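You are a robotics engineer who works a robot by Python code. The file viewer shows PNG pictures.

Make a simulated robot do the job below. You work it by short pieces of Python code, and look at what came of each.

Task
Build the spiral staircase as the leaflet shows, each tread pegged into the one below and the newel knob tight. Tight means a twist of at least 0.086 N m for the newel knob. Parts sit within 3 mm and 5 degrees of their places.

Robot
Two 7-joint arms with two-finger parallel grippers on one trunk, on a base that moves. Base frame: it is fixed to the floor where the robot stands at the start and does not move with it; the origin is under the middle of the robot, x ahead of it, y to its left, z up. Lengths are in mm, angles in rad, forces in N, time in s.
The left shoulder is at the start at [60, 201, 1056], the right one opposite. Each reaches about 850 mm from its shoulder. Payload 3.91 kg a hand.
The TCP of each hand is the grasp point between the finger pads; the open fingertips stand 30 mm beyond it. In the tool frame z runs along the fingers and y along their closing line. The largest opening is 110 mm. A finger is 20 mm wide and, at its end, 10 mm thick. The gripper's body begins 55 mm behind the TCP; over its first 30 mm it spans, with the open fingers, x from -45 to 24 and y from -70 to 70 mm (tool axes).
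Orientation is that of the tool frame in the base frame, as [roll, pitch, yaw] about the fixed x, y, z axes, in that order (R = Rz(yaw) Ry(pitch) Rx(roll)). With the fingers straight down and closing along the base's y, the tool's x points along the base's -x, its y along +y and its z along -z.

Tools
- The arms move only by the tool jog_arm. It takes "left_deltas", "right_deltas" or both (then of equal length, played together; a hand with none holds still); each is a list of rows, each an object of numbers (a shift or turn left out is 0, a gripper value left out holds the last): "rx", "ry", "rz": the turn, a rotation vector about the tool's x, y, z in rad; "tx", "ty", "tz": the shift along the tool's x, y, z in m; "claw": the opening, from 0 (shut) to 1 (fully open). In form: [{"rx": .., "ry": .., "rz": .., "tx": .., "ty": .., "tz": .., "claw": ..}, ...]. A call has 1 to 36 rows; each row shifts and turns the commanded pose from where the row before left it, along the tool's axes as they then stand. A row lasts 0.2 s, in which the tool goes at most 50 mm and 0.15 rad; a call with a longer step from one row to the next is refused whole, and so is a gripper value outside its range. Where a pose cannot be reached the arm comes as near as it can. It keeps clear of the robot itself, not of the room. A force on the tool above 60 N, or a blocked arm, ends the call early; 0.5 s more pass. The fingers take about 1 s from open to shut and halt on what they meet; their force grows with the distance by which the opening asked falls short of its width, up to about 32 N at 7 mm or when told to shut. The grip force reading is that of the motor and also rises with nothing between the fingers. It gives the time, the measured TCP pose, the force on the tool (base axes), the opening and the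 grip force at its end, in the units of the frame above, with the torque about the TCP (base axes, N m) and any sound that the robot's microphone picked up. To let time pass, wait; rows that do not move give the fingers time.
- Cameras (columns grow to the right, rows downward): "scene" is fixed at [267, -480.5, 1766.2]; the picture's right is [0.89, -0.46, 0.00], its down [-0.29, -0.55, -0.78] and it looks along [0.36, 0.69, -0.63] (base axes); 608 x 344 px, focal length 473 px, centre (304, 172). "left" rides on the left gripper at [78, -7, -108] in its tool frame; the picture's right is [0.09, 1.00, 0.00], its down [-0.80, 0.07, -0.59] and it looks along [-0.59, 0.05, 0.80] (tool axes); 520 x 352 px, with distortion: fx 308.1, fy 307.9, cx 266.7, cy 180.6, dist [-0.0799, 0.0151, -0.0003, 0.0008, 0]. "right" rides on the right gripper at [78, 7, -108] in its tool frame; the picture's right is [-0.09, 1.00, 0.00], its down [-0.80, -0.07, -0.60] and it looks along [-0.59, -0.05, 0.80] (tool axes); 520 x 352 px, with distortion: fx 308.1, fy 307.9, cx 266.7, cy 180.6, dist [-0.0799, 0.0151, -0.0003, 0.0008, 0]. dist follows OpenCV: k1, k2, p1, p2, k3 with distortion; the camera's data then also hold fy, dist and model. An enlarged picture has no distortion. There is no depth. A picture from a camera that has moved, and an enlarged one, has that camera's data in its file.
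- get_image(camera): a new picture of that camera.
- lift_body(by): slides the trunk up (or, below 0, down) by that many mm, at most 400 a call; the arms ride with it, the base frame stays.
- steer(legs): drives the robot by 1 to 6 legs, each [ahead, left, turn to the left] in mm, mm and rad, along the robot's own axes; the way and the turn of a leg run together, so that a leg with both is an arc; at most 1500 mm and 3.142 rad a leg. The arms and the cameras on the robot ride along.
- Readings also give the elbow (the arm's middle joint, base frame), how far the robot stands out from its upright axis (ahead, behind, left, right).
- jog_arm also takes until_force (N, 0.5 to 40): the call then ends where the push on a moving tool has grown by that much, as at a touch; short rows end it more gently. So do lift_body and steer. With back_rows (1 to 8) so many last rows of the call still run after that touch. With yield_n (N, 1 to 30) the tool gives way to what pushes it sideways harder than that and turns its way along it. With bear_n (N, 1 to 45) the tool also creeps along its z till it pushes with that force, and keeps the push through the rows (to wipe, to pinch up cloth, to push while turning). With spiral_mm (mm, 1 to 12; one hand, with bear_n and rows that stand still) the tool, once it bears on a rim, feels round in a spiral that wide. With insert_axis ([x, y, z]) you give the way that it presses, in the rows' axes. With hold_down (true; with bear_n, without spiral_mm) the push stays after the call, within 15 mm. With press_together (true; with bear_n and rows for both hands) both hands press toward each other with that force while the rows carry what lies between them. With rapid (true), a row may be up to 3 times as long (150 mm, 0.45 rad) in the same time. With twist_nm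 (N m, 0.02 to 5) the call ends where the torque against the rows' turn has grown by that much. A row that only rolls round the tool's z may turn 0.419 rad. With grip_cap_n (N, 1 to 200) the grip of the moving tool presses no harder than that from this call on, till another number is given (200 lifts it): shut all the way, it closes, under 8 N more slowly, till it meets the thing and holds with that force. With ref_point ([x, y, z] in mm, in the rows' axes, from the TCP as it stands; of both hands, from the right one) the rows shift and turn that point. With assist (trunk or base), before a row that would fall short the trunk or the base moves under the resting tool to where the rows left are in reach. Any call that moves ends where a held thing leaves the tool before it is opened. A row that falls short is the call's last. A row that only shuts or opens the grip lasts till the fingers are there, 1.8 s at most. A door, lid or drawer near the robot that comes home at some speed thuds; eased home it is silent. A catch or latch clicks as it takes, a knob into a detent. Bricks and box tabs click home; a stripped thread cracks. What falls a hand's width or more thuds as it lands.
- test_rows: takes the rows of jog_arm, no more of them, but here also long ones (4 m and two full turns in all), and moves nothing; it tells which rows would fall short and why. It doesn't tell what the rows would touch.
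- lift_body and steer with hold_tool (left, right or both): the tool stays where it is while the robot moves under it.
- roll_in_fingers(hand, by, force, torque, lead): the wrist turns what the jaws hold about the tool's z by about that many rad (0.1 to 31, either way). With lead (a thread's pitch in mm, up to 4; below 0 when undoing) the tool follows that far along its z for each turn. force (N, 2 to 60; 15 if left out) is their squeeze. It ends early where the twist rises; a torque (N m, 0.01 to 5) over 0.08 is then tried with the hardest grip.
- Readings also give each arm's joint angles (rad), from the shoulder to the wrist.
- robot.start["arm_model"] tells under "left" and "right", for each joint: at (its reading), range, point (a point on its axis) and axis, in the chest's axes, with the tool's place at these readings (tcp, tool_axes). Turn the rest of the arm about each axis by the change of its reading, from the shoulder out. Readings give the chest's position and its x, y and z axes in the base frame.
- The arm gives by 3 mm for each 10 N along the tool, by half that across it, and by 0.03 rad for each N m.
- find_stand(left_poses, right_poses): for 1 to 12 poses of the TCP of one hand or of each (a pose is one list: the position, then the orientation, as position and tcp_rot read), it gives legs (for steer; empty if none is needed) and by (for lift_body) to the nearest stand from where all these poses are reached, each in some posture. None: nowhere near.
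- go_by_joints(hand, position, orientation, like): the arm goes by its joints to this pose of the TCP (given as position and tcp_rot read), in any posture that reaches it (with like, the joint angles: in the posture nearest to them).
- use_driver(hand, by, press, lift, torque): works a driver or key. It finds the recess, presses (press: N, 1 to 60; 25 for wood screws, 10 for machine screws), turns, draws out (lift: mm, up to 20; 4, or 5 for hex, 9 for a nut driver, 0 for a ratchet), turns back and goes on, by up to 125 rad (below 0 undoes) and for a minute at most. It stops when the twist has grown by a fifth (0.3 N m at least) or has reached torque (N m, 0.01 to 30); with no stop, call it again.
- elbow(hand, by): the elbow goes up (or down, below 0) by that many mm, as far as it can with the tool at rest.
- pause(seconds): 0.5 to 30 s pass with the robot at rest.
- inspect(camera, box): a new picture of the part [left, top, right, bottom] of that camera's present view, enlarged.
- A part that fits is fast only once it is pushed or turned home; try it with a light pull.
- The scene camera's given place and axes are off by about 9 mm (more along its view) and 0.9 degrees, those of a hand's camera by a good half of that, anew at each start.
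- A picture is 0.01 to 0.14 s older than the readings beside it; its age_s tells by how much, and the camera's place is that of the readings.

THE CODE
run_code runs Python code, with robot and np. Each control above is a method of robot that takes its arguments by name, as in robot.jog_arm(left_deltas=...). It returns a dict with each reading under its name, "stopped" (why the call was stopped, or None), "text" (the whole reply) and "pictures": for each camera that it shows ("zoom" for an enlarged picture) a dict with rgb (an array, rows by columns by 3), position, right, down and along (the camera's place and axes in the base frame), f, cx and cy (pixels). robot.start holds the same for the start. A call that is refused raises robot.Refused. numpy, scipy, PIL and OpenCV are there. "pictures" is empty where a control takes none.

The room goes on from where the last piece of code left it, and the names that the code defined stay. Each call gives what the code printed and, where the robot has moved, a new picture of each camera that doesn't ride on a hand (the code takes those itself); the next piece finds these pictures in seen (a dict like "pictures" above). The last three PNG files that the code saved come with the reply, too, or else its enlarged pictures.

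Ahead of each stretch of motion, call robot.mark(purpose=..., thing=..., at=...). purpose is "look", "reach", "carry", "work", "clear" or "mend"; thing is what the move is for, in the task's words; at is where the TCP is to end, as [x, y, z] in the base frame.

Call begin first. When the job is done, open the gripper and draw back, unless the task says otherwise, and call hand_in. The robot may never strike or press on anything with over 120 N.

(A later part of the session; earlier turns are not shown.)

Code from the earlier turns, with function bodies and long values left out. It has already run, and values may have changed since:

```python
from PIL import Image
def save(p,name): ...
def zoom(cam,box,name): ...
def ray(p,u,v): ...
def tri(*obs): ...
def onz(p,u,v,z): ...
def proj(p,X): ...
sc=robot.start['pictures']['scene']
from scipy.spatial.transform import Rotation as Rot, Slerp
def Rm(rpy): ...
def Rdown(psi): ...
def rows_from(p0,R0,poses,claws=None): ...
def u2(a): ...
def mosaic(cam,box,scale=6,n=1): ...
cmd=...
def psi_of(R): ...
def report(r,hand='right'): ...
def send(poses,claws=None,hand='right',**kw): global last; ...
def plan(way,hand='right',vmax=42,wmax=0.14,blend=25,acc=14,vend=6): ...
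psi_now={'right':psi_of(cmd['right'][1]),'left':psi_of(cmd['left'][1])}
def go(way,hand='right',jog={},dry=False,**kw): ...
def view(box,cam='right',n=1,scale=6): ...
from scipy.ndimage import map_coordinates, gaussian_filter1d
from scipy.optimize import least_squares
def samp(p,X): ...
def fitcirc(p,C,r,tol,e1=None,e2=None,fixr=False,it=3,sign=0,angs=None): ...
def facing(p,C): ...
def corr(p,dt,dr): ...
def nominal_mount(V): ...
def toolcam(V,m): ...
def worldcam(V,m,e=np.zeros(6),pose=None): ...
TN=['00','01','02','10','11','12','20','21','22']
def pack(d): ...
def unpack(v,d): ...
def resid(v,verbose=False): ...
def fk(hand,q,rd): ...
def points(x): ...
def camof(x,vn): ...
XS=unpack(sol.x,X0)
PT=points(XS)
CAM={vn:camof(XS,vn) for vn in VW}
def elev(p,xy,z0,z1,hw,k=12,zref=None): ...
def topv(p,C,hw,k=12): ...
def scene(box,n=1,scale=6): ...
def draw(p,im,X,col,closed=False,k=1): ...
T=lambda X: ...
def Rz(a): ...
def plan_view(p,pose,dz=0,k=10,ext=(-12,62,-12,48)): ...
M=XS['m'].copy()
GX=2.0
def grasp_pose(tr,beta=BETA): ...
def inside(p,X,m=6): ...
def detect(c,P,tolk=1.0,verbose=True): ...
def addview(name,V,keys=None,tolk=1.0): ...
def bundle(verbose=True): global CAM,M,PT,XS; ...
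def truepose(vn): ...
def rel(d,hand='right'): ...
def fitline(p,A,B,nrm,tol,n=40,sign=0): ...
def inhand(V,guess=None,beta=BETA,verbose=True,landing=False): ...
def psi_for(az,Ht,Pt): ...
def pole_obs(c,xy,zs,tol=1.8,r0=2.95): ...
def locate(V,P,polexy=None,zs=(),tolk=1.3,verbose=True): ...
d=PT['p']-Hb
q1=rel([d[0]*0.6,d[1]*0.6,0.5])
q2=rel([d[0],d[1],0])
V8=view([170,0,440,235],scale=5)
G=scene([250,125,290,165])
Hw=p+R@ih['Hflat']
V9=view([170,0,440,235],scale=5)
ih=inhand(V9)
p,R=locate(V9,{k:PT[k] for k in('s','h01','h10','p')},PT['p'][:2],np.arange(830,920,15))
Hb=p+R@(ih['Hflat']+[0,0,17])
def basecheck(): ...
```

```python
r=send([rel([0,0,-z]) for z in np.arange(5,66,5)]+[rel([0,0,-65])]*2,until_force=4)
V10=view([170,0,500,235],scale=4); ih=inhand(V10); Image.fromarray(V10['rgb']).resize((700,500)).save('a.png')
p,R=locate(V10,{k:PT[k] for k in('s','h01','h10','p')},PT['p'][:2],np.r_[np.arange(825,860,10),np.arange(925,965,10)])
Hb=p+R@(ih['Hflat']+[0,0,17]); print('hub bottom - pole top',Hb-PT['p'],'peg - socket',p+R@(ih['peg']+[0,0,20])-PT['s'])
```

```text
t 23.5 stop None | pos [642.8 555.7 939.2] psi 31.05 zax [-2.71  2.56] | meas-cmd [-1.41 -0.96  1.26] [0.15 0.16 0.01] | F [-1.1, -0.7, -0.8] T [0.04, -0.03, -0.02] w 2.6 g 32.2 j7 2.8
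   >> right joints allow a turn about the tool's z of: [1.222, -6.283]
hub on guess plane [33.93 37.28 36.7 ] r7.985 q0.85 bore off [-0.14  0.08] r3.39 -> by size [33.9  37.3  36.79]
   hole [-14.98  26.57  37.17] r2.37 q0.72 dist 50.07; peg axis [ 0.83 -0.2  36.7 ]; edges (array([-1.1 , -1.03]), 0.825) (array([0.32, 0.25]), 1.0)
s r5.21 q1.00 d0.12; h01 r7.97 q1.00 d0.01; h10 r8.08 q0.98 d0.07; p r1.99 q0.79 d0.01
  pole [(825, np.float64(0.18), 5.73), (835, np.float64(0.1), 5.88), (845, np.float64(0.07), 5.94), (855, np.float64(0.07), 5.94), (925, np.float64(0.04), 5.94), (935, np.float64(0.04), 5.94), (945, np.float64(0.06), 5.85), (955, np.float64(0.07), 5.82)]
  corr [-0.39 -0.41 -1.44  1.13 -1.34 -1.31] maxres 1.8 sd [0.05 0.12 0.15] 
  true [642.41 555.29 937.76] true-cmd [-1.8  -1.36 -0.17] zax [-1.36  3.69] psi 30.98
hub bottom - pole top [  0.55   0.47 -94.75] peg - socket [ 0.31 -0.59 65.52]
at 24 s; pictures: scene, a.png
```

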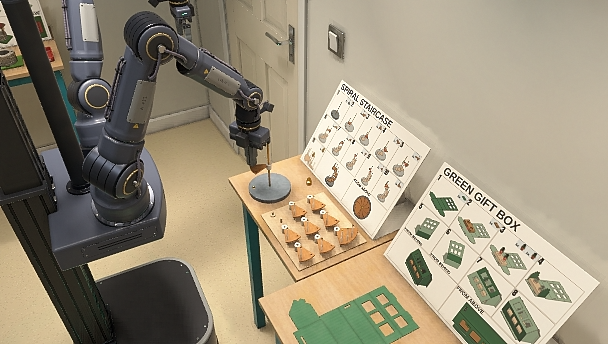

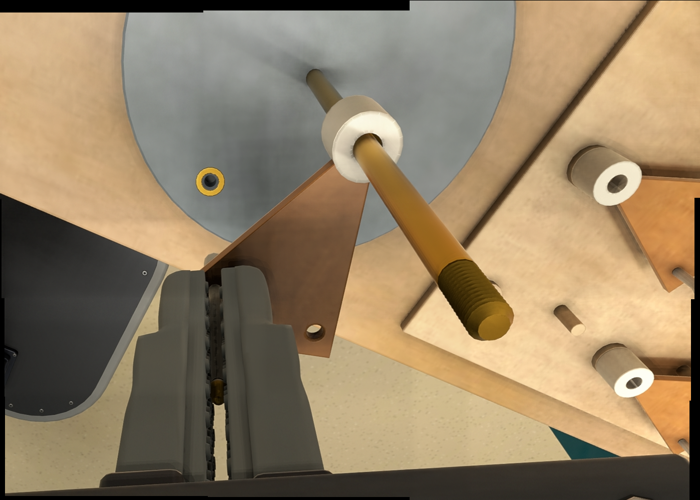

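```python
r=send([rel([-0.5*z/61,0.3*z/61,-z]) for z in np.linspace(5,61,12)]+[rel([-0.5,0.3,-61])]*2,until_force=4)
V11=view([170,0,440,235],scale=5); ih=inhand(V11); Image.fromarray(V11['rgb'][150:900,300:1200]).save('a.png')
G=scene([245,160,295,205]); Image.fromarray(G['rgb']).resize((G['rgb'].shape[1]*3,G['rgb'].shape[0]*3),Image.BICUBIC).save('b.png')
```

```text
t 26.5 stop None | pos [642.5 556.6 878.8] psi 31.05 zax [-1.    3.59] | meas-cmd [-1.21 -0.36  1.86] [0.21 0.06 0.01] | F [-0.1, -0.5, 0.7] T [-0.03, 0.02, -0.03] w 2.6 g 31.8 j7 2.737
   >> right joints allow a turn about the tool's z of: [1.222, -6.283]
hub on guess plane [33.54 37.61 36.7 ] r7.989 q0.87 bore off [-0.12  0.07] r3.40 -> by size [33.53 37.61 36.72]
   hole [-15.23  26.39  37.17] r2.34 q0.82 dist 50.04; peg axis [ 0.84 -0.22 36.7 ]; edges (array([-1.36, -1.1 ]), 0.925) (array([0.32, 0.34]), 1.0)
at 27 s; pictures: scene, a.png, b.png
```

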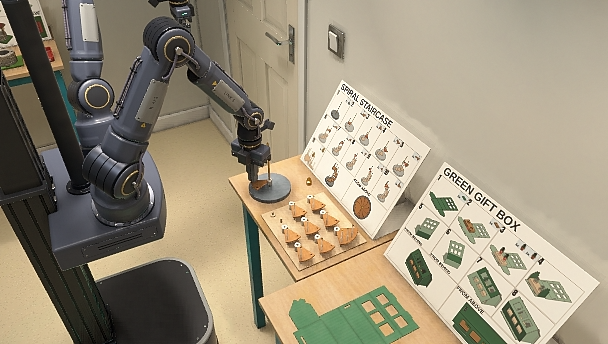

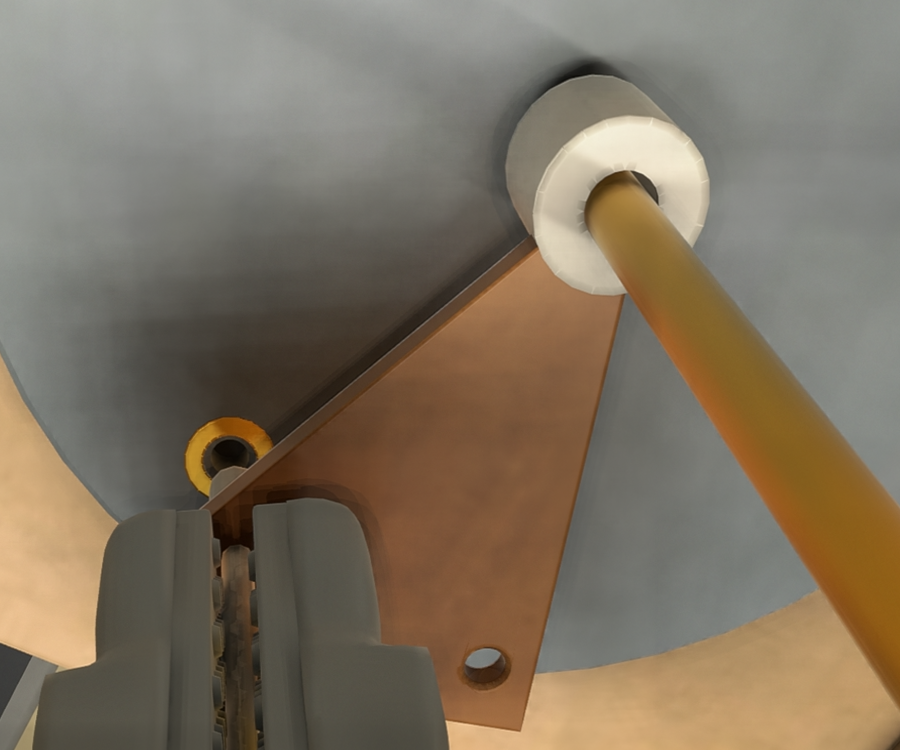

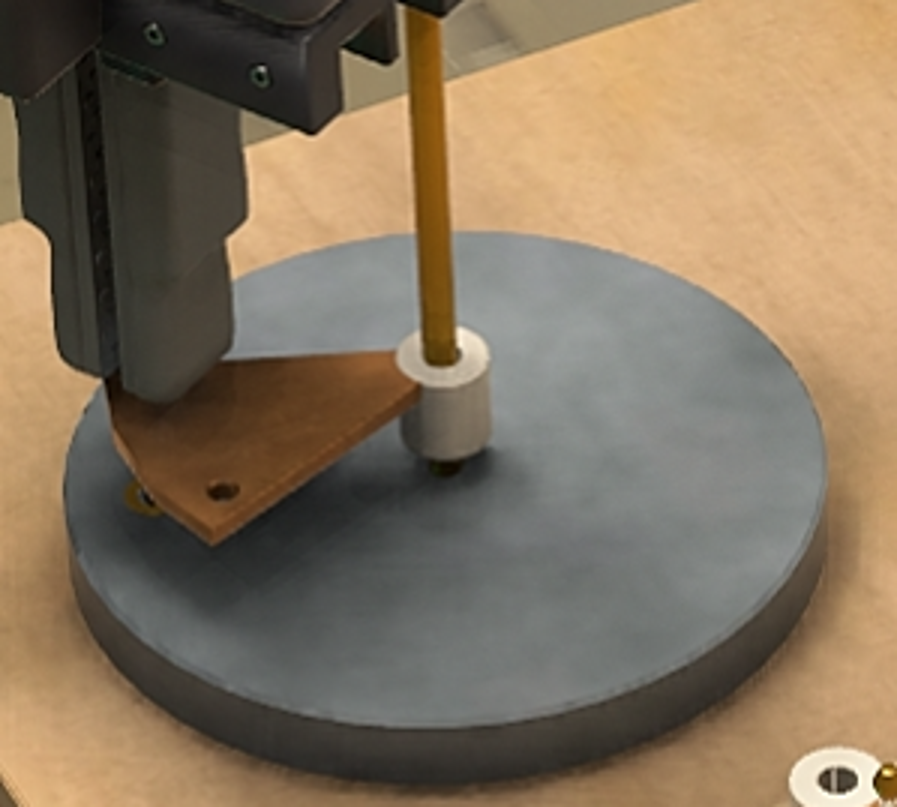

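```python
V11b=view([100,0,520,235],scale=3.5)
p,R=locate(V11b,{k:PT[k] for k in('s','h01','h10','h02','o01')},PT['p'][:2],np.arange(870,945,10))
Hb=p+R@(ih['Hflat']+[0,0,17]); print('hub bottom - pole foot',Hb-PT['c'],'peg - socket',p+R@(ih['peg']+[0,0,20])-PT['s'])
Ht_=p+R@ih['Hflat']; print('scene hub',fitcirc(G,Ht_,7.96,2,sign=-1),Ht_,'hole',fitcirc(G,p+R@ih['O'],2.3,1.3),p+R@ih['O'])
c=worldcam(V11,M,pose=(p,R)); print('socket',fitcirc(c,PT['s'],5.2,1.0))
```

```text
pole [(870, np.float64(0.01), 5.94), (880, np.float64(0.01), 6.0), (890, np.float64(0.01), 6.0), (900, np.float64(-0.0), 5.97), (910, np.float64(-0.02), 5.94), (920, np.float64(-0.02), 5.82), (930, np.float64(-0.0), 5.97), (940, np.float64(-0.02), 6.06)]
  corr [ 0.36 -0.14  0.   -0.16 -0.41 -0.01] maxres 0.4 sd [0.31 0.76 0.8 ] 
  true [642.86 556.46 878.8 ] true-cmd [-0.85 -0.5   1.86] zax [-0.59  3.43] psi 31.05
hub bottom - pole foot [0.89 1.2  9.48] peg - socket [0.8  0.58 6.56]
scene hub (array([689.41, 538.04, 842.02]), np.float64(7.995432679660958), 0.7416666666666667) [690.97 541.67 842.02] hole (array([642.12, 523.23, 841.53]), np.float64(2.229336805329889), 0.6666666666666666) [643.4  526.13 841.53]
socket (array([642.52, 557.08, 815.55]), np.float64(5.394605902925012), 0.6416666666666667)
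at 27 s; pictures: 275_zoom.png, 276_zoom.png, 277_zoom.png
```

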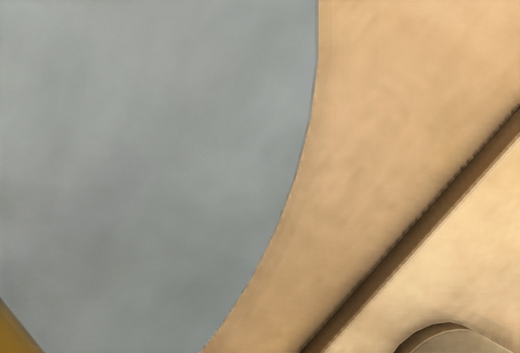

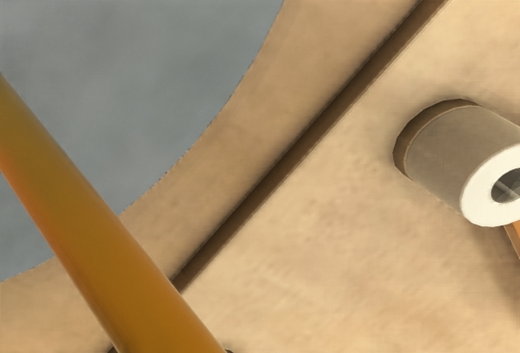

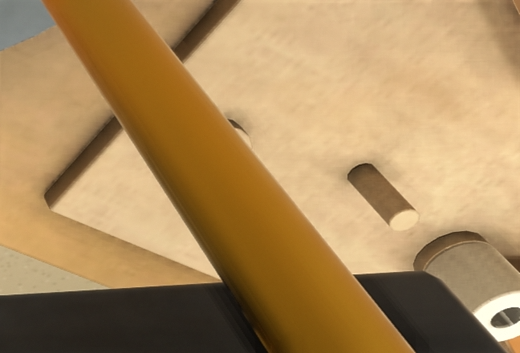

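```python
robot.mark(purpose='work',thing='first tread',at=[642,556,869])
c0=cmd['right'][0].copy()
r=send([rel([-0.2,0.1,-z]) for z in (2,4,5.5,7,8,9,10,11)],until_force=7)
def scene_hub(z,box=[245,125,300,205],name=None):
    G=scene(box); C,rr,q=fitcirc(G,np.r_[PT['p'][:2],z],7.96,2.5,sign=-1,it=4); o=G['position']; d=C-o
    t=((PT['p'][:2]-o[:2])@d[:2])/(d[:2]@d[:2]); X=o+t*d; print('scene: hub top z %.2f (above base %.2f) lateral %s r %.2f q %.2f'%(X[2],X[2]-PT['c'][2],(X-PT['p'])[:2],rr,q))
    if name: Image.fromarray(G['rgb']).resize((G['rgb'].shape[1]*2,G['rgb'].shape[0]*2),Image.BICUBIC).save(name)
    return X,G
X,G=scene_hub(833,box=[245,160,295,205],name='b.png')
V12=view([170,0,440,235],scale=5); ih=inhand(V12); Image.fromarray(V12['rgb'][150:900,300:1200]).save('a.png')
```

```text
t 28.9 stop stopped in row 8 (right hand): the force on the tool changed by as much as was asked; the commanded pose now lies on the row's line, as far along as the tool got | pos [643.4 555.9 869.6] psi 31.05 zax [0.04 1.88] | meas-cmd [-0.11 -1.16  3.66] [ 0.11 -0.    0.01] | F [-1.2, 1.3, 2.4] T [-0.04, -0.07, -0.05] w 2.6 g 31.5 j7 2.731
   >> right joints allow a turn about the tool's z of: [1.222, -6.283]
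   >> stopped in row 8 (right hand): the force on the tool changed by as much as was asked; the commanded pose now lies on the row's line, as far along as the tool got
scene: hub top z 832.41 (above base 16.86) lateral [ 0.02 -0.01] r 7.98 q 0.80
hub on guess plane [33.56 37.62 36.7 ] r7.990 q0.87 bore off [-0.09  0.06] r3.39 -> by size [33.56 37.62 36.71]
   hole [-15.23  26.42  37.17] r2.35 q0.82 dist 50.06; peg axis [ 0.84 -0.19 36.7 ]; edges (array([-1.35, -1.15]), 0.925) (array([0.3 , 0.37]), 0.9)
at 29 s; pictures: scene, b.png, a.png
```

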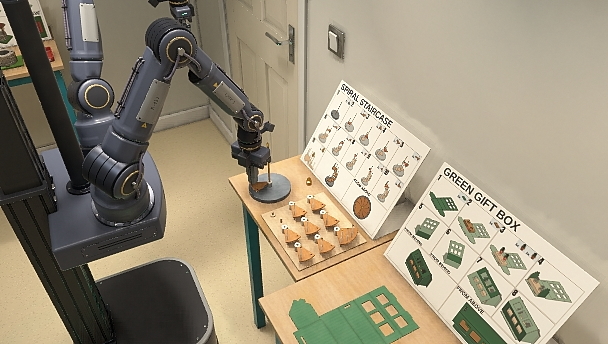

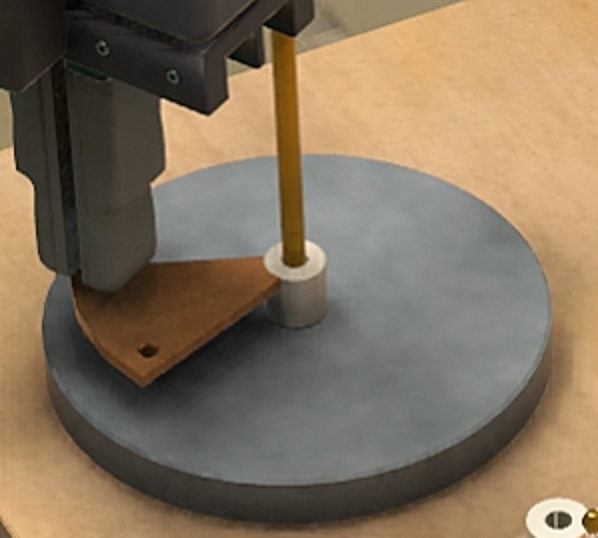

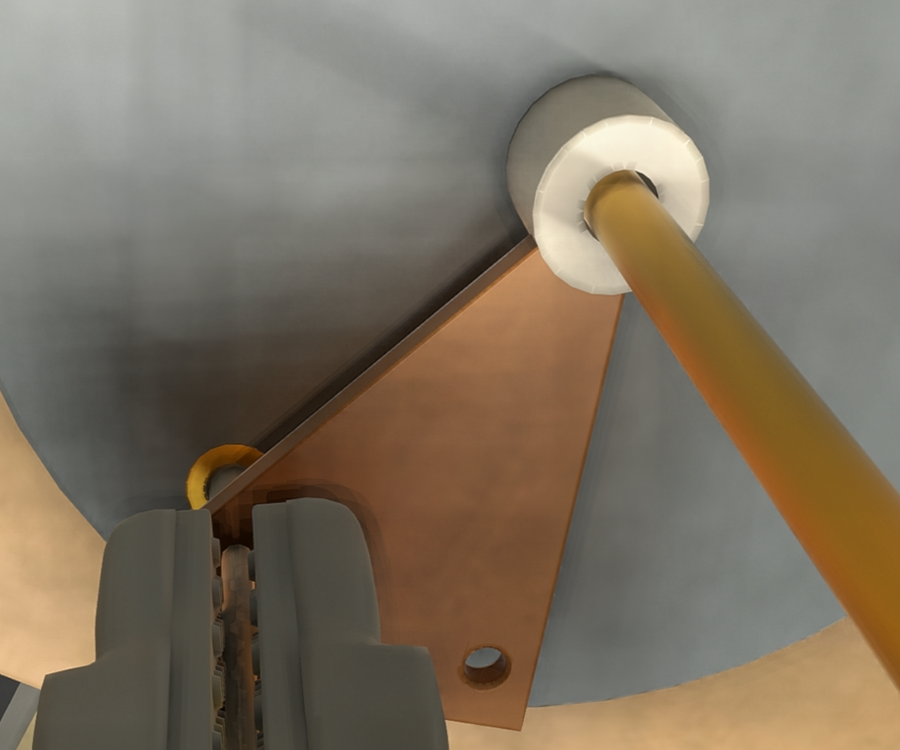

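```python
TR={n:(np.r_[XS['t'][3*i:3*i+2],XS['g'][0]],Rz(XS['t'][3*i+2])) for i,n in enumerate(TN)}
cmd['right'][0][2]=868.8
A0=XS['g'][9]; PITCH=17.0; POLE=PT['p'][:2].copy(); ZB=PT['c'][2]
def placed(k):
    z=ZB+PITCH*(k+1); a=A0+36*k
    return {'hS%d'%k:np.r_[POLE,z],'bS%d'%k:np.r_[POLE+50*u2(a),z+45],'oS%d'%k:np.r_[POLE+50*u2(a+36),z-0.47]}
left_on_tray=set(TN)-{'00'}
def trayfeat(): return {k:v for k,v in PT.items() if k[1:] in left_on_tray and k!='o22'}
def check_placed(k,name='b.png'):
    G=scene([243,128,300,205]); P=placed(k); X=P['bS%d'%k]
    C,rr,q=fitcirc(G,X,2.52,1.5,*facing(G,X),it=4); print('scene: ball',k,'off',C-X,'r %.2f q %.2f'%(rr,q))
    for key,rad,tol,sg in (('hS%d'%k,7.96,2,-1),('oS%d'%k,2.3,1.2,0)):
        C,rr,q=fitcirc(G,P[key],rad,tol,sign=sg,it=4); print('scene:',key,'off',(C-P[key])[:2],'r %.2f q %.2f'%(rr,q))
    C,rr,q=fitcirc(G,PT['c'],65.8,2.0); print('scene: base moved',C[:2]-[689.38,539.2],'q %.2f'%q)
    Image.fromarray(G['rgb']).resize((G['rgb'].shape[1]*2,G['rgb'].shape[0]*2),Image.BICUBIC).save(name)
OFFT=np.array([-0.9,-2.2,0.7])
def at_grasp(n):
    global VG
    VG=view([170,0,460,235],scale=4); Image.fromarray(VG['rgb']).resize((VG['rgb'].shape[1]//2,VG['rgb'].shape[0]//2)).save('a.png')
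    p,R=locate(VG,trayfeat(),tolk=1.5); b=R.T@(PT['b'+n]-p); h=R.T@(PT['h'+n]-p)
    c=toolcam(VG,M); C,rr,q=fitcirc(c,b,2.52,1.5,*facing(c,b),it=4)
    print('ball in tool',b,'seen',C,'q %.2f'%q,'hub in tool',h); VG['b']=b; VG['h']=h; return b,h
gp,gpsi=grasp_pose(TR['01']); c0=cmd['right'][0].copy()
robot.mark(purpose='clear',thing='first tread',at=(c0+[0,0,80]).tolist())
r=send([rel([0,0,0])],[0.13])
robot.mark(purpose='reach',thing='second tread',at=gp.tolist())
way=[(c0+[0,0,90],psi_now['right'],0.16),(np.r_[c0[:2]+[5,-70],960],psi_now['right']+35,0.16),(gp-OFFT+[0,0,80],gpsi,0.16),(gp-OFFT,gpsi,0.16)]
print(plan(way,blend=[25,40,35],vend=4))
r=go(way,blend=[25,40,35],vend=4)
b,h=at_grasp('01'); check_placed(0)
```

```text
t 29.6 stop None | pos [643.8 556.3 869.8] psi 31.05 zax [-1.68  0.85] | meas-cmd [ 0.29 -0.76  1.  ] [0.05 0.1  0.01] | F [0.3, -0.7, -0.5] T [0.02, 0.02, -0.01] w 14.6 g 0.1 j7 2.733
   >> right joints allow a turn about the tool's z of: [1.222, -6.283]
[[643.51 557.06 878.06  31.05   0.13]
 [643.51 557.06 900.55  31.05   0.14]
 [643.51 557.02 936.27  31.07   0.15]
 [644.31 545.84 958.99  36.66   0.16]
 [645.39 530.68 959.25  44.24   0.16]
 [646.47 515.52 959.51  51.82   0.16]
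 [647.58 500.36 959.76  59.4    0.16]
 [650.32 485.49 959.23  66.98   0.16]
 [655.67 471.08 957.45  74.56   0.16]
 [662.06 456.85 955.17  82.14   0.16]
 [668.44 442.62 952.9   89.72   0.16]
 [674.82 428.39 950.62  97.3    0.16]
 [681.21 414.16 948.35 104.88   0.16]
 [687.59 399.93 946.08 112.46   0.16]
 [693.97 385.69 939.72 120.04   0.16]
 [696.43 380.22 906.02 122.95   0.16]
 [696.43 380.22 881.07 122.95   0.16]
 [696.43 380.22 866.71 122.95   0.16]
 [696.43 380.22 862.93 122.95   0.16]]
t 33.7 stop None | pos [695.1 380.8 860.9] psi 122.84 zax [-4.35  1.95] | meas-cmd [-1.33  0.58 -2.03] [ 0.11  0.25 -0.11] | F [-0.7, -1.1, -0.2] T [-0.01, 0.0, -0.02] w 17.7 g 0.2 j7 0.887
   >> right joints allow a turn about the tool's z of: [2.967, -4.363]
h01 r7.99 q1.00 d0.03; b01 r2.56 q0.88 d0.03; h02 r8.04 q0.73 d0.02; o02 r2.26 q0.97 d0.04; o10 r2.28 q0.97 d0.05; h11 r7.99 q0.77 d0.04
  pole []
  corr [ 0.49 -1.66 -0.69 -0.5   0.12 -0.39] maxres 2.1 sd [0.06 0.07 0.1 ] 
  true [695.59 379.14 860.21] true-cmd [-0.84 -1.08 -2.72] zax [-4.46  1.46] psi 122.82
ball in tool [  1.13  -0.7  -10.86] seen [  1.15  -0.71 -10.84] q 0.90 hub in tool [33.2  37.67 34.09]
scene: ball 0 off [-1.03 -0.05 -0.5 ] r 1.17 q 0.78
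scene: hS0 off [-0.44 -0.39] r 8.13 q 0.72
scene: oS0 off [ 0.04 -0.44] r 0.47 q 0.84
scene: base moved [0.04 0.01] q 0.62
at 34 s; pictures: scene, a.png, b.png
```

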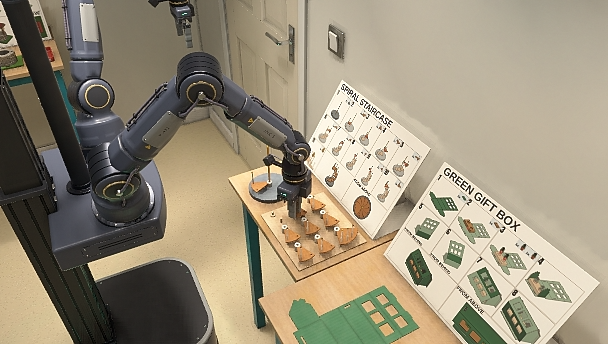

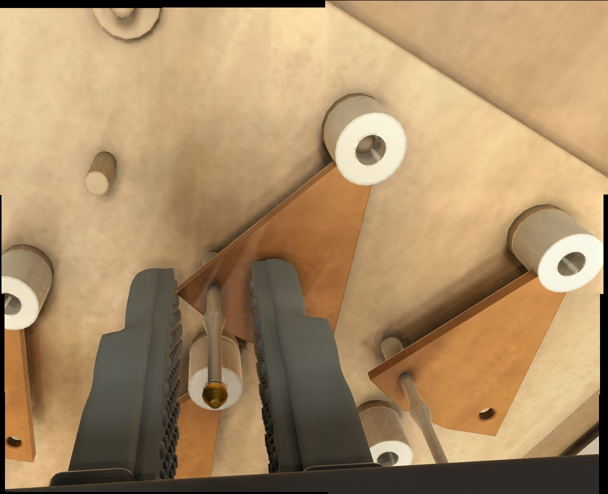

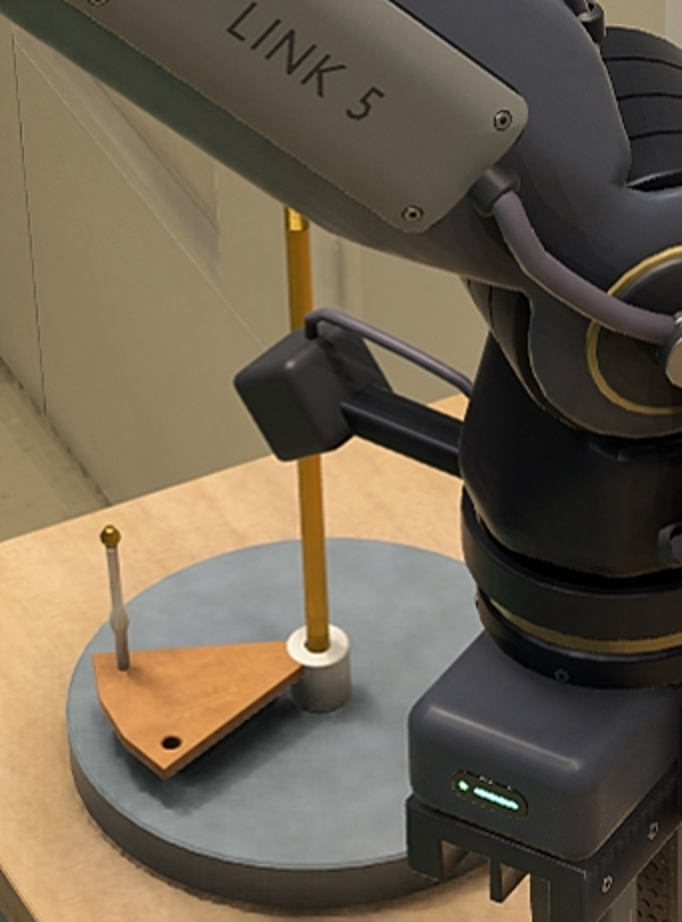

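```python
ORD=['first','second','third','fourth','fifth','sixth','seventh','eighth']
def shut(b):
    R=cmd['right'][1]; q=rel(R@[0,np.clip(b[1]*0.8,-2.5,2.5),0]); return send([q,q],[0.11,0.0])
def hover_way(k,Ht,Pt,off,gap=7):
    ps=psi_for(A0+36*k,Ht,Pt); ps=ps%360
    tgt=PT['p']+[0,0,gap+17]-Rdown(ps)@Ht-off; c0=cmd['right'][0]; a0=psi_now['right']
    top=np.r_[c0[:2],c0[2]+95]
    d=(tgt-c0)[:2]; d/=np.linalg.norm(d)
    mid=tgt+np.r_[-55*d,12]
    return [(top,a0,None),(mid,ps+(a0-ps)*0.22,None),(tgt,ps,None)],tgt,ps
def clearance(Q,Ht,k):
    """least distance of hub / peg / plate points to the pole and standing balusters along a plan"""
    pts=[]; ex=np.array([GX,0,Ht[2]])-Ht; ex/=np.linalg.norm(ex); ez=np.array([0,0,-1.]); Rt=np.stack([ex,np.cross(ez,ex),ez],1)
    for a in np.arange(0,360,30): pts.append(np.r_[8*u2(a),-17])
    for a in np.arange(-6,43 if k<8 else 85,6):
        for rr in (15,25,35,45,58): pts.append(np.r_[rr*u2(a),-4])
    pts.append([50,0,-21]); pts=Ht+np.array(pts)@Rt.T
    obs=[(POLE,PT['p'][2],3)]+[(placed(j)['bS%d'%j][:2],placed(j)['bS%d'%j][2]+4,2.6) for j in range(k)]
    best=(1e9,)
    Qi=np.concatenate([np.linspace(a,b,5) for a,b in zip(Q[:-1],Q[1:])])
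    for x in Qi:
        W=x[:3]+OFFH+pts@Rdown(x[3]).T
        for i,(xy,zt,rr) in enumerate(obs):
            dd=np.hypot(np.maximum(np.linalg.norm(W[:,:2]-xy,axis=1)-rr,0),np.maximum(W[:,2]-zt,0)).min()
            if dd<best[0]: best=(round(dd,1),i,x[:4])
    return best
def stackfeat(k):
    P={}
    for j in range(k): P['bS%d'%j]=placed(j)['bS%d'%j]
    if k: P['oS%d'%(k-1)]=placed(k-1)['oS%d'%(k-1)]; P['hS%d'%(k-1)]=placed(k-1)['hS%d'%(k-1)]
    return P
def at_hover(k,Ht,extra={}):
    global VH,ih
    VH=view([130,0,470,235],scale=4.5); Image.fromarray(VH['rgb']).resize((VH['rgb'].shape[1]//2,VH['rgb'].shape[0]//2)).save('a.png')
    ih=inhand(VH,Ht,landing=(k==8))
    p,R=locate(VH,{**trayfeat(),**stackfeat(k),**extra},POLE,np.arange(ZB+PITCH*k+14,955,12))
    Hb=p+R@(ih['Hflat']+[0,0,17]); e=Hb-PT['p']; print('hub bottom - pole top',e)
    G=scene([250,120,290,165]); Hw=p+R@ih['Hflat']; C,rr,q=fitcirc(G,Hw,7.96,2,sign=-1); print('scene hub - hand estimate',C-Hw,'r %.2f q %.2f'%(rr,q))
    Image.fromarray(G['rgb']).resize((G['rgb'].shape[1]*2,G['rgb'].shape[0]*2),Image.BICUBIC).save('b.png')
    return e,p,R
r=shut(b); left_on_tray.discard('01')
V=view([170,0,400,235],scale=4); Ht=h-[0,b[1],0]; ih=inhand(V,Ht); Ht=ih['Hflat']; Pt=ih['peg']
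OFFH=np.array([-2.0,-0.5,-2.8])
way,tgt,ps=hover_way(1,Ht,Pt,OFFH); Q=plan(way,blend=[55,30]); print(Q,clearance(Q,Ht,1))
```

```text
t 34.9 stop None | pos [695.5 378.6 860.7] psi 122.90 zax [ 0.59 -2.  ] | meas-cmd [-0.46 -1.32 -2.23] [-0.11 -0.03 -0.05] | F [-0.5, 0.9, -0.6] T [0.01, -0.03, 0.02] w 2.8 g 32.1 j7 0.89
   >> right joints allow a turn about the tool's z of: [2.967, -4.363]
hub on guess plane [33.91 37.52 34.09] r7.921 q1.00 bore off [-0.05  0.05] r3.32 -> by size [33.52 37.82 35.35]
   hole [-14.72  26.26  34.56] r2.72 q0.78 dist 49.92; peg axis [ 1.27 -0.35 34.09]; edges (array([-1.43, -1.36]), 0.9) (array([0.27, 0.07]), 1.0)
[[ 695.96  379.92  871.74  122.95    0.  ]
 [ 695.96  379.92  893.13  122.95    0.  ]
 [ 695.68  380.7   927.09  122.58    0.  ]
 [ 692.33  390.08  963.07  118.15    0.  ]
 [ 686.87  405.33  983.46  110.93    0.  ]
 [ 681.42  420.58  998.78  103.72    0.  ]
 [ 675.97  435.84 1014.1    96.51    0.  ]
 [ 670.52  451.09 1029.42   89.3     0.  ]
 [ 664.86  466.91 1043.89   82.09    0.  ]
 [ 657.15  488.48 1047.49   75.29    0.  ]
 [ 650.04  508.36 1043.44   70.41    0.  ]
 [ 645.65  520.66 1040.59   67.46    0.  ]
 [ 644.11  524.95 1039.59   66.43    0.  ]] (np.float64(8.1), 0, array([ 645.26,  521.74, 1040.34,   67.2 ]))
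at 35 s; pictures: scene, 321_zoom.png, 322_zoom.png, 323_zoom.png
```

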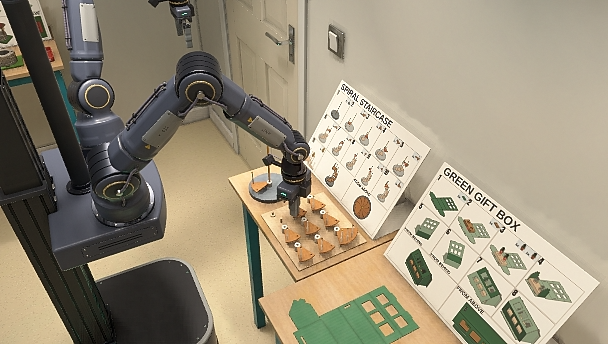

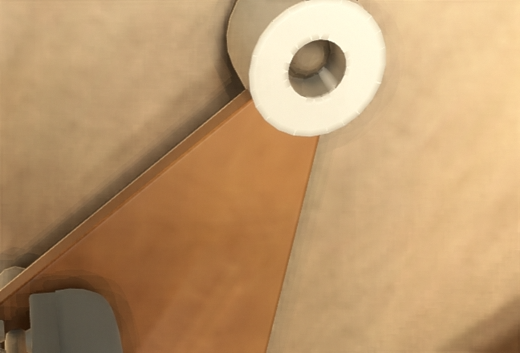

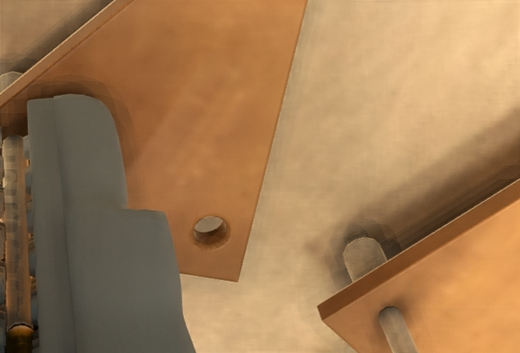

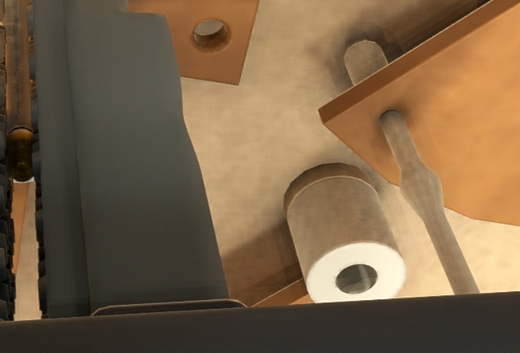

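```python
def peg_of(H): return np.array([H[0]-np.sqrt(50.03**2-(H[1]+0.2)**2),-0.2,H[2]])
Pt=peg_of(Ht); way,tgt,ps=hover_way(1,Ht,Pt,OFFH)
robot.mark(purpose='carry',thing='second tread',at=(tgt+OFFH-[0,0,7+163-17]).tolist())
r=go(way,blend=[55,30],acc=11)
e,p,R=at_hover(1,Ht,{'s':PT['s']})
```

```text
t 38.0 stop None | pos [ 644.9  524.7 1038.1] psi 66.63 zax [-0.15  1.15] | meas-cmd [ 0.87 -0.51 -1.49] [0.07 0.01 0.51] | F [-0.8, 0.2, -0.7] T [0.0, -0.03, 0.01] w 2.8 g 31.9 j7 2.244
   >> right joints allow a turn about the tool's z of: [1.92, -5.585]
hub on guess plane [34.11 37.36 34.09] r7.940 q1.00 bore off [-0.04  0.06] r3.32 -> by size [33.84 37.57 35.  ]
   hole [-14.6   26.3   34.56] r2.73 q0.77 dist 49.96; peg axis [ 1.31 -0.37 34.09]; edges (array([-1.28, -1.25]), 0.9) (array([0.27, 0.11]), 0.975)
h02 r8.00 q1.00 d0.12; o02 r2.27 q0.95 d0.06; h10 r8.01 q1.00 d0.14; o10 r2.28 q0.87 d0.06; h11 r7.99 q1.00 d0.04; o11 r2.30 q0.91 d0.06; h12 r8.02 q0.77 d0.01; b12 r2.50 q0.66 d0.03; o12 r2.32 q0.85 d0.02; h20 r8.03 q1.00 d0.04; h21 r8.03 q1.00 d0.04; o21 r2.28 q0.84 d0.19; h22 r8.04 q0.78 d0.09; oS0 r2.35 q0.84 d0.19; hS0 r7.94 q0.86 d0.44
  pole [(846, np.float64(0.04), 6.06), (858, np.float64(-0.03), 5.91), (870, np.float64(0.04), 5.7), (882, np.float64(0.03), 5.79), (894, np.float64(-0.03), 5.91), (906, np.float64(-0.02), 5.94), (918, np.float64(-0.02), 5.94), (930, np.float64(-0.02), 5.94), (942, np.float64(-0.02), 5.94), (954, np.float64(-0.02), 5.94)]
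  corr [ 0.   -0.41  0.03  2.21  0.39 -4.69] maxres 4.9 sd [0.13 0.24 0.37] 
  true [ 644.9   524.29 1038.13] true-cmd [ 0.88 -0.92 -1.46] zax [-0.53  3.36] psi 66.37
hub bottom - pole top [2.71 0.21 8.37]
scene hub - hand estimate [-0.52 -2.26  0.  ] r 8.02 q 0.98
at 38 s; pictures: scene, a.png, b.png
```

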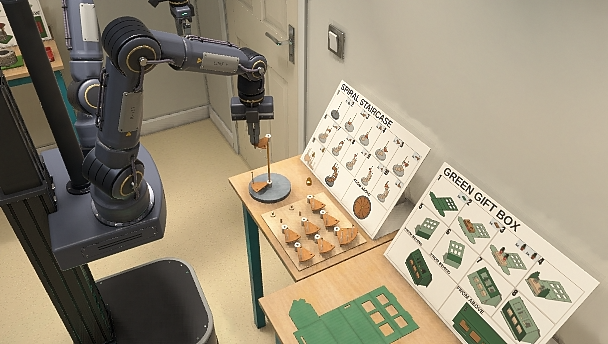

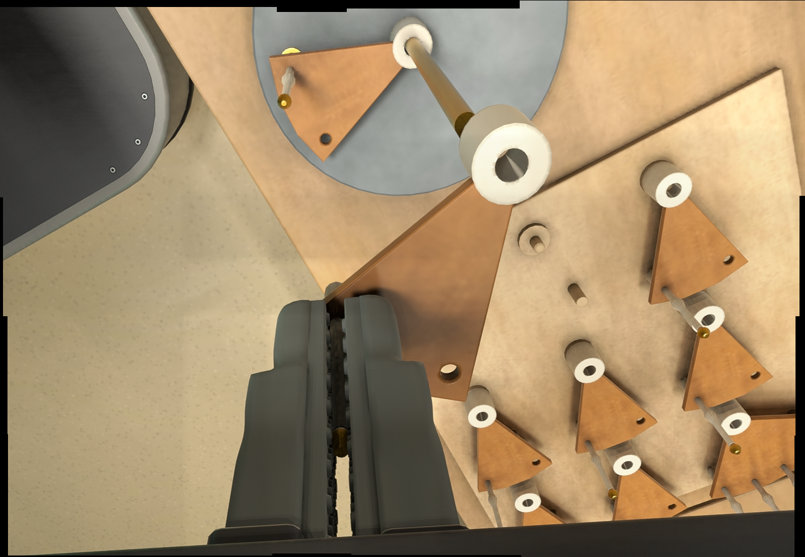

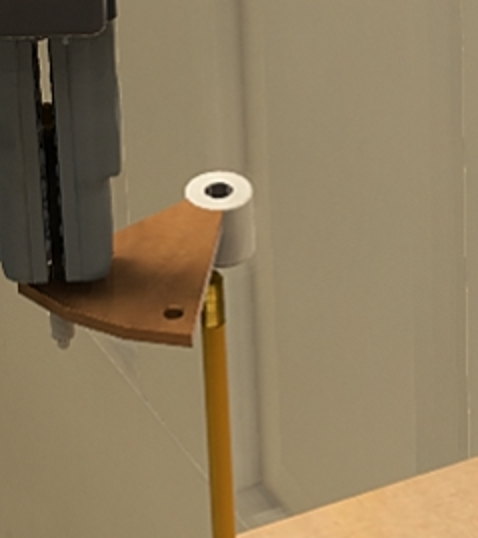

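```python
def joint(V,P,Hguess,zs,onpole=False,verbose=True,extra_rays=None,sbox=None):
    """tool pose + depth of the held hub, from the hand picture and the scene picture"""
    tc=toolcam(V,M); C,rr,q=fitcirc(tc,Hguess,7.96,2.5,sign=-1,it=5); dH=(C-tc['position'])/(C[2]-tc['position'][2]); zsize=tc['position'][2]+(C[2]-tc['position'][2])*7.985/rr
    Hof=lambda z:tc['position']+dH*(z-tc['position'][2])
    x=np.r_[np.zeros(6),Hguess[2]]
    def pose(x):
        p,R=V['tcp']; return p+x[:3],Rot.from_rotvec(x[3:6]/1000).as_matrix()@R
    p,R=pose(x); Hw=p+R@Hof(x[6]); u,v=proj(corr(sc,XS['S0'][:3],XS['S0'][3:]/1000),Hw)[0]
    G=scene([u-45,v-25,u+45,v+25],n=2); sobs=None
    for it in range(2):
        c=worldcam(V,M,x[:6]); o=detect(c,P,1.3 if it==0 else 0.8,False); po=pole_obs(c,POLE,zs)
        p,R=pose(x); Hw=p+R@Hof(x[6]); Cs,rs,qs=fitcirc(G,Hw,7.98,3 if it==0 else 1.5,sign=-1,it=5); sobs=Cs if (qs>0.45 and abs(rs-8.02)<0.3) else None
        def f(x):
            c=worldcam(V,M,x[:6]);p,R=pose(x);Hw=p+R@Hof(x[6]);out=[x[:6]/[.9,.9,.9,3,3,3],[(x[6]-Hguess[2])/0.6,(x[6]-zsize)/0.7]]
            for k,uv in o.items(): out.append((proj(c,P[k])[0]-uv)/(dict(h=.6,o=.9,b=1.0,s=.6,p=.6)[k[0]]*(2.5 if 'S' in k else 1)))
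            for z,uv,_,_ in po:
                oo,d=ray(c,*uv); n=np.cross(d,[0,0,1.]);n/=np.linalg.norm(n); out.append([(np.r_[POLE,z]-oo)@n/0.15])
            if sobs is not None:
                d=sobs-G['position'];d/=np.linalg.norm(d); out.append(np.cross(Hw-sobs,d)/0.25)
            if onpole: out.append((Hw[:2]-POLE)/0.25)
            return np.concatenate(out)
        s=least_squares(f,x,loss='soft_l1',f_scale=1.5); x=s.x
    p,R=pose(x); H=Hof(x[6]); Hw=p+R@H; V['true']=(p,R); V['G']=G
    if verbose:
        print('feat',list(o),'pole',len(po),'scene q %.2f r %.2f'%(qs,rs),'res',None if sobs is None else np.cross(Hw-sobs,(sobs-G['position'])/np.linalg.norm(sobs-G['position'])),'maxres %.1f'%np.abs(s.fun).max())
        print('  H',H,'zsize %.2f q %.2f'%(zsize,q),'corr',x[:6],'true-cmd',p-V['cmd'][0],'zax',R[:2,2]*1000,'psi %.2f'%psi_of(R))
    return p,R,H
p,R,H=joint(VH,{**trayfeat(),**stackfeat(1)},Ht,np.arange(ZB+PITCH+14,955,12)); e=p+R@(H+[0,0,17])-PT['p']; print('hub bottom - pole top',e)
print('V8 again:'); p8,R8,H8=joint(V8,{k:PT[k] for k in('s','h01','h10')},np.array([33.39,37.79,36.7]),np.arange(830,950,15)) if False else (0,0,0)
```

```text
feat ['h02', 'b02', 'o02', 'h10', 'o10', 'h11', 'o11', 'h12', 'b12', 'o12', 'h20', 'h21', 'o21', 'h22', 'oS0', 'hS0'] pole 10 scene q 0.94 r 8.02 res [-0.12 -0.   -0.07] maxres 2.1
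  H [33.83 37.58 35.02] zsize 34.91 q 1.00 corr [ 0.05 -0.58 -0.11  2.26  0.54 -4.61] true-cmd [ 0.92 -1.09 -1.6 ] zax [-0.68  3.41] psi 66.37
hub bottom - pole top [ 2.84 -0.3   7.3 ]
V8 again:
at 38 s; pictures: 347_zoom.png, 348_zoom.png
```

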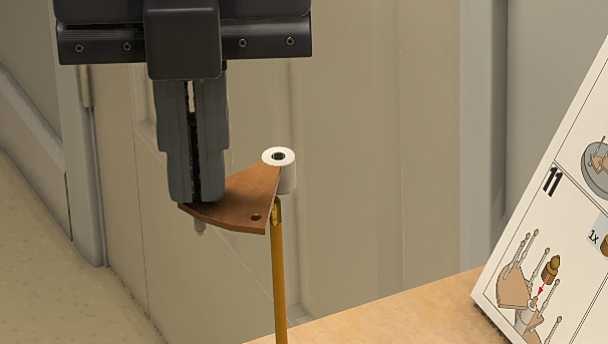

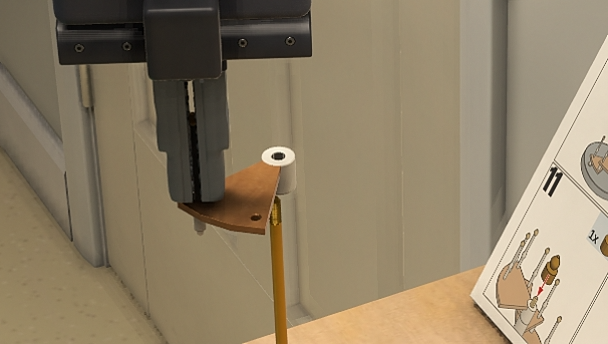

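```python
def small(V,name,k=3): Image.fromarray(V['rgb']).resize((V['rgb'].shape[1]//k,V['rgb'].shape[0]//k),Image.LANCZOS).save(name)
def big(G,name,k=2): Image.fromarray(G['rgb']).resize((int(G['rgb'].shape[1]*k),int(G['rgb'].shape[0]*k)),Image.BICUBIC).save(name)
def need(k,p,R,H,zhub):
    """shift and turn of the hand that put the hub on the axis (top at zhub) and the peg over its hole"""
    Pg=peg_of(H) if k<8 else PEG8; d=R@(Pg-H); az=np.degrees(np.arctan2(d[1],d[0])); da=(AZ[k]-az+180)%360-180
    p2=np.r_[POLE,zhub]-Rz(da)@R@(H+[0,0,8])+[0,0,-8]; return p2-p,da
AZ=[A0+36*k for k in range(9)]
def steps(dp,da,fr_lat,zs,**kw):
    c0,R0=cmd['right']; poses=[(c0+np.r_[dp[:2]*f,z],Rz(da*f)@R0) for f,z in zip(fr_lat,zs)]
    r=send(poses,**kw); psi_now['right']+=da; return r
def look(k,H,onpole=False,zs=None,extra={}):
    global VH
    VH=view([130,0,470,235],scale=4.5)
    if zs is None: zs=np.arange(ZB+PITCH*k+14,955,12)
    p,R,H=joint(VH,{**trayfeat(),**stackfeat(k),**extra},H,zs,onpole)
    small(VH,'a.png'); save(VH['G'],'b.png')
    Hb=p+R@(H+[0,0,17]); Pg=p+R@((peg_of(H) if k<8 else PEG8)+[0,0,20]); hole=np.r_[POLE+50*u2(AZ[k]),ZB+PITCH*k]
    print('hub bottom - pole top',Hb-PT['p'],'| peg tip - hole',Pg-hole); return p,R,H
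dp,da=need(1,p,R,H,PT['p'][2]+17+3); print(dp,da)
r=steps(dp,da,[0.7,1],[dp[2]*0.5,dp[2]])
p,R,H=look(1,H)
```

```text
[-2.89  0.46 -4.3 ] -0.15401241873291838
t 38.9 stop None | pos [ 640.7  525.7 1035. ] psi 65.95 zax [-0.64  2.48] | meas-cmd [-0.44  0.03 -0.29] [ 0.14  0.04 -0.02] | F [-0.1, 0.0, 0.5] T [0.03, -0.02, -0.04] w 2.8 g 32.0 j7 2.26
   >> right joints allow a turn about the tool's z of: [1.92, -5.585]
feat ['h02', 'b02', 'o02', 'h10', 'o10', 'h11', 'b11', 'o11', 'h12', 'b12', 'o12', 'h20', 'h21', 'o21', 'h22', 'oS0', 'hS0'] pole 10 scene q 0.93 r 8.02 res [-0.09  0.05  0.01] maxres 2.0
  H [33.8  37.6  35.31] zsize 34.89 q 1.00 corr [ 0.05 -0.31 -0.57  1.37  1.01 -0.96] true-cmd [-0.39 -0.28 -0.86] zax [-1.65  3.85] psi 65.89
hub bottom - pole top [-1.28  0.56  3.41] | peg tip - hole [ -1.41   0.86 146.59]
at 39 s; pictures: scene, a.png, b.png
```

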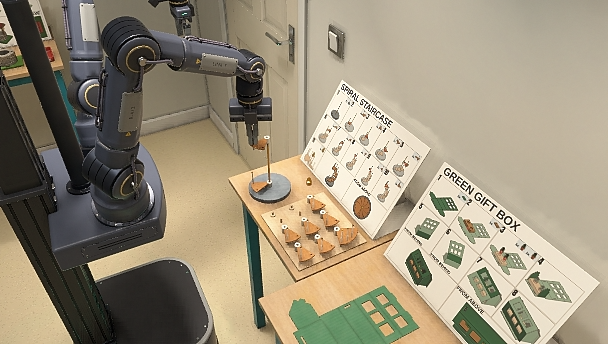

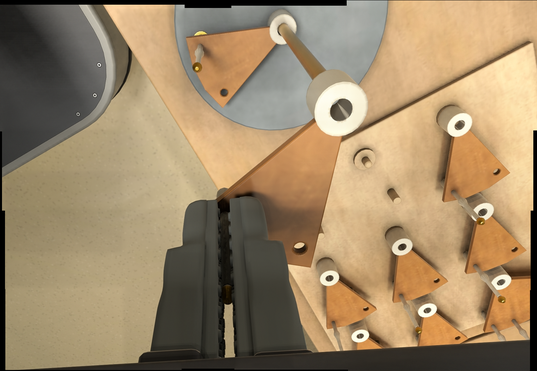

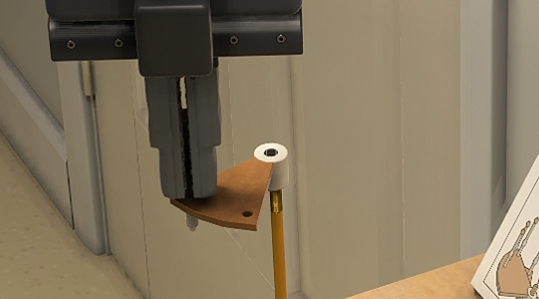

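```python
dp,da=need(1,p,R,H,PT['p'][2]); print(dp,da); dp[:2]*=0.85
zs=-np.array([0.7,2,4,7,11,16,21,26,31,36,41,46,51,56,61,66,71.]); fr=np.ones(len(zs)); 
r=steps(dp,da,fr,zs,until_force=4)
p,R,H=look(1,H,onpole=True,zs=np.r_[np.arange(845,885,10),np.arange(945,965,8)],extra={'p':PT['p']})
```

```text
[  1.36  -0.83 -20.41] 0.3610793900425051
t 42.6 stop None | pos [642.8 523.1 965.5] psi 66.23 zax [ 4.61 -0.94] | meas-cmd [ 0.5  -1.87  1.21] [-0.05 -0.26 -0.1 ] | F [2.1, 0.0, 1.6] T [0.0, -0.12, -0.03] w 2.8 g 32.2 j7 2.236
   >> right joints allow a turn about the tool's z of: [1.92, -5.934]
feat ['h02', 'h10', 'h11', 'o11', 'oS0', 'hS0', 'p'] pole 7 scene q 0.63 r 7.99 res [ 0.11 -0.02  0.04] maxres 2.7
  H [35.48 36.3  35.05] zsize 34.82 q 0.78 corr [-1.08 -0.17 -1.33  2.31  0.75 -1.34] true-cmd [-0.58 -2.04 -0.12] zax [3.85 1.37] psi 66.16
hub bottom - pole top [ -0.61   0.24 -66.37] | peg tip - hole [-0.04 -1.52 76.58]
at 43 s; pictures: scene, a.png, b.png
```

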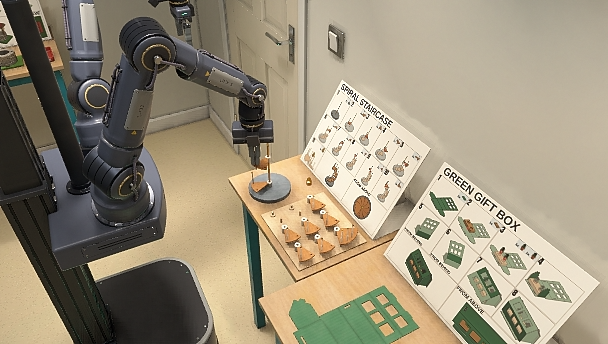

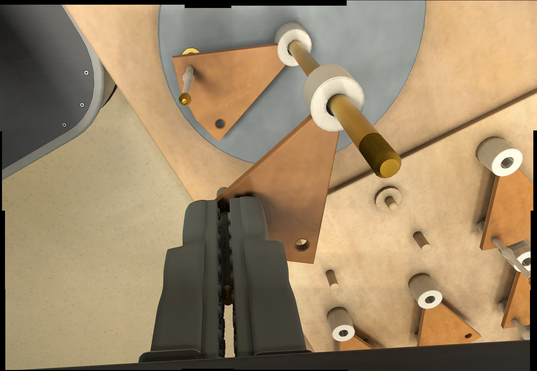

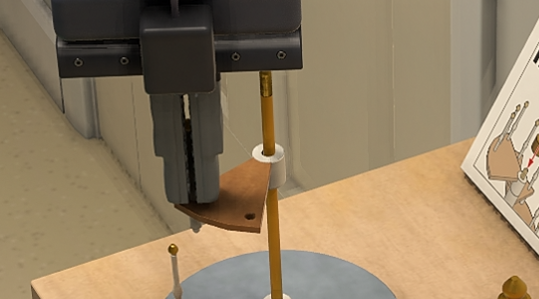

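```python
def lower(k,p,R,H,gap,gain=0.9,ramp=0.4):
    dp,da=need(k,p,R,H,ZB+PITCH*(k+1)+gap); print('need',dp,da); dp[:2]*=gain; da*=gain
    n=max(2,int(np.ceil(-dp[2]/5))); f=np.arange(1,n+1)/n
    return steps(dp,da,np.minimum(1,f/ramp),f*dp[2],until_force=4)
r=lower(1,p,R,H,8)
p,R,H=look(1,H,onpole=True,zs=np.arange(880,965,10),extra={'p':PT['p']})
Image.fromarray(VH['rgb'][100:800,350:1300]).save('a.png')
```

```text
need [  0.01   1.55 -71.79] -2.1263828705923515
t 46.0 stop None | pos [641.8 525.3 892.8] psi 64.29 zax [5.44 0.71] | meas-cmd [-0.51 -1.06  0.29] [ 0.04 -0.31 -0.13] | F [1.1, 0.0, -0.2] T [0.04, -0.08, -0.01] w 2.8 g 31.6 j7 2.248
   >> right joints allow a turn about the tool's z of: [1.92, -5.934]
feat ['oS0'] pole 8 scene q 0.64 r 8.17 res [-0.1  -0.01 -0.06] maxres 2.4
  H [35.12 36.4  35.18] zsize 34.61 q 0.80 corr [-0.61 -0.74 -0.35  0.14 -1.22 -0.47] true-cmd [-1.12 -1.8  -0.05] zax [6.66 0.85] psi 64.26
hub bottom - pole top [  -0.49   -0.1  -138.09] | peg tip - hole [-0.48 -0.16  4.73]
at 46 s; pictures: scene, b.png, a.png
```

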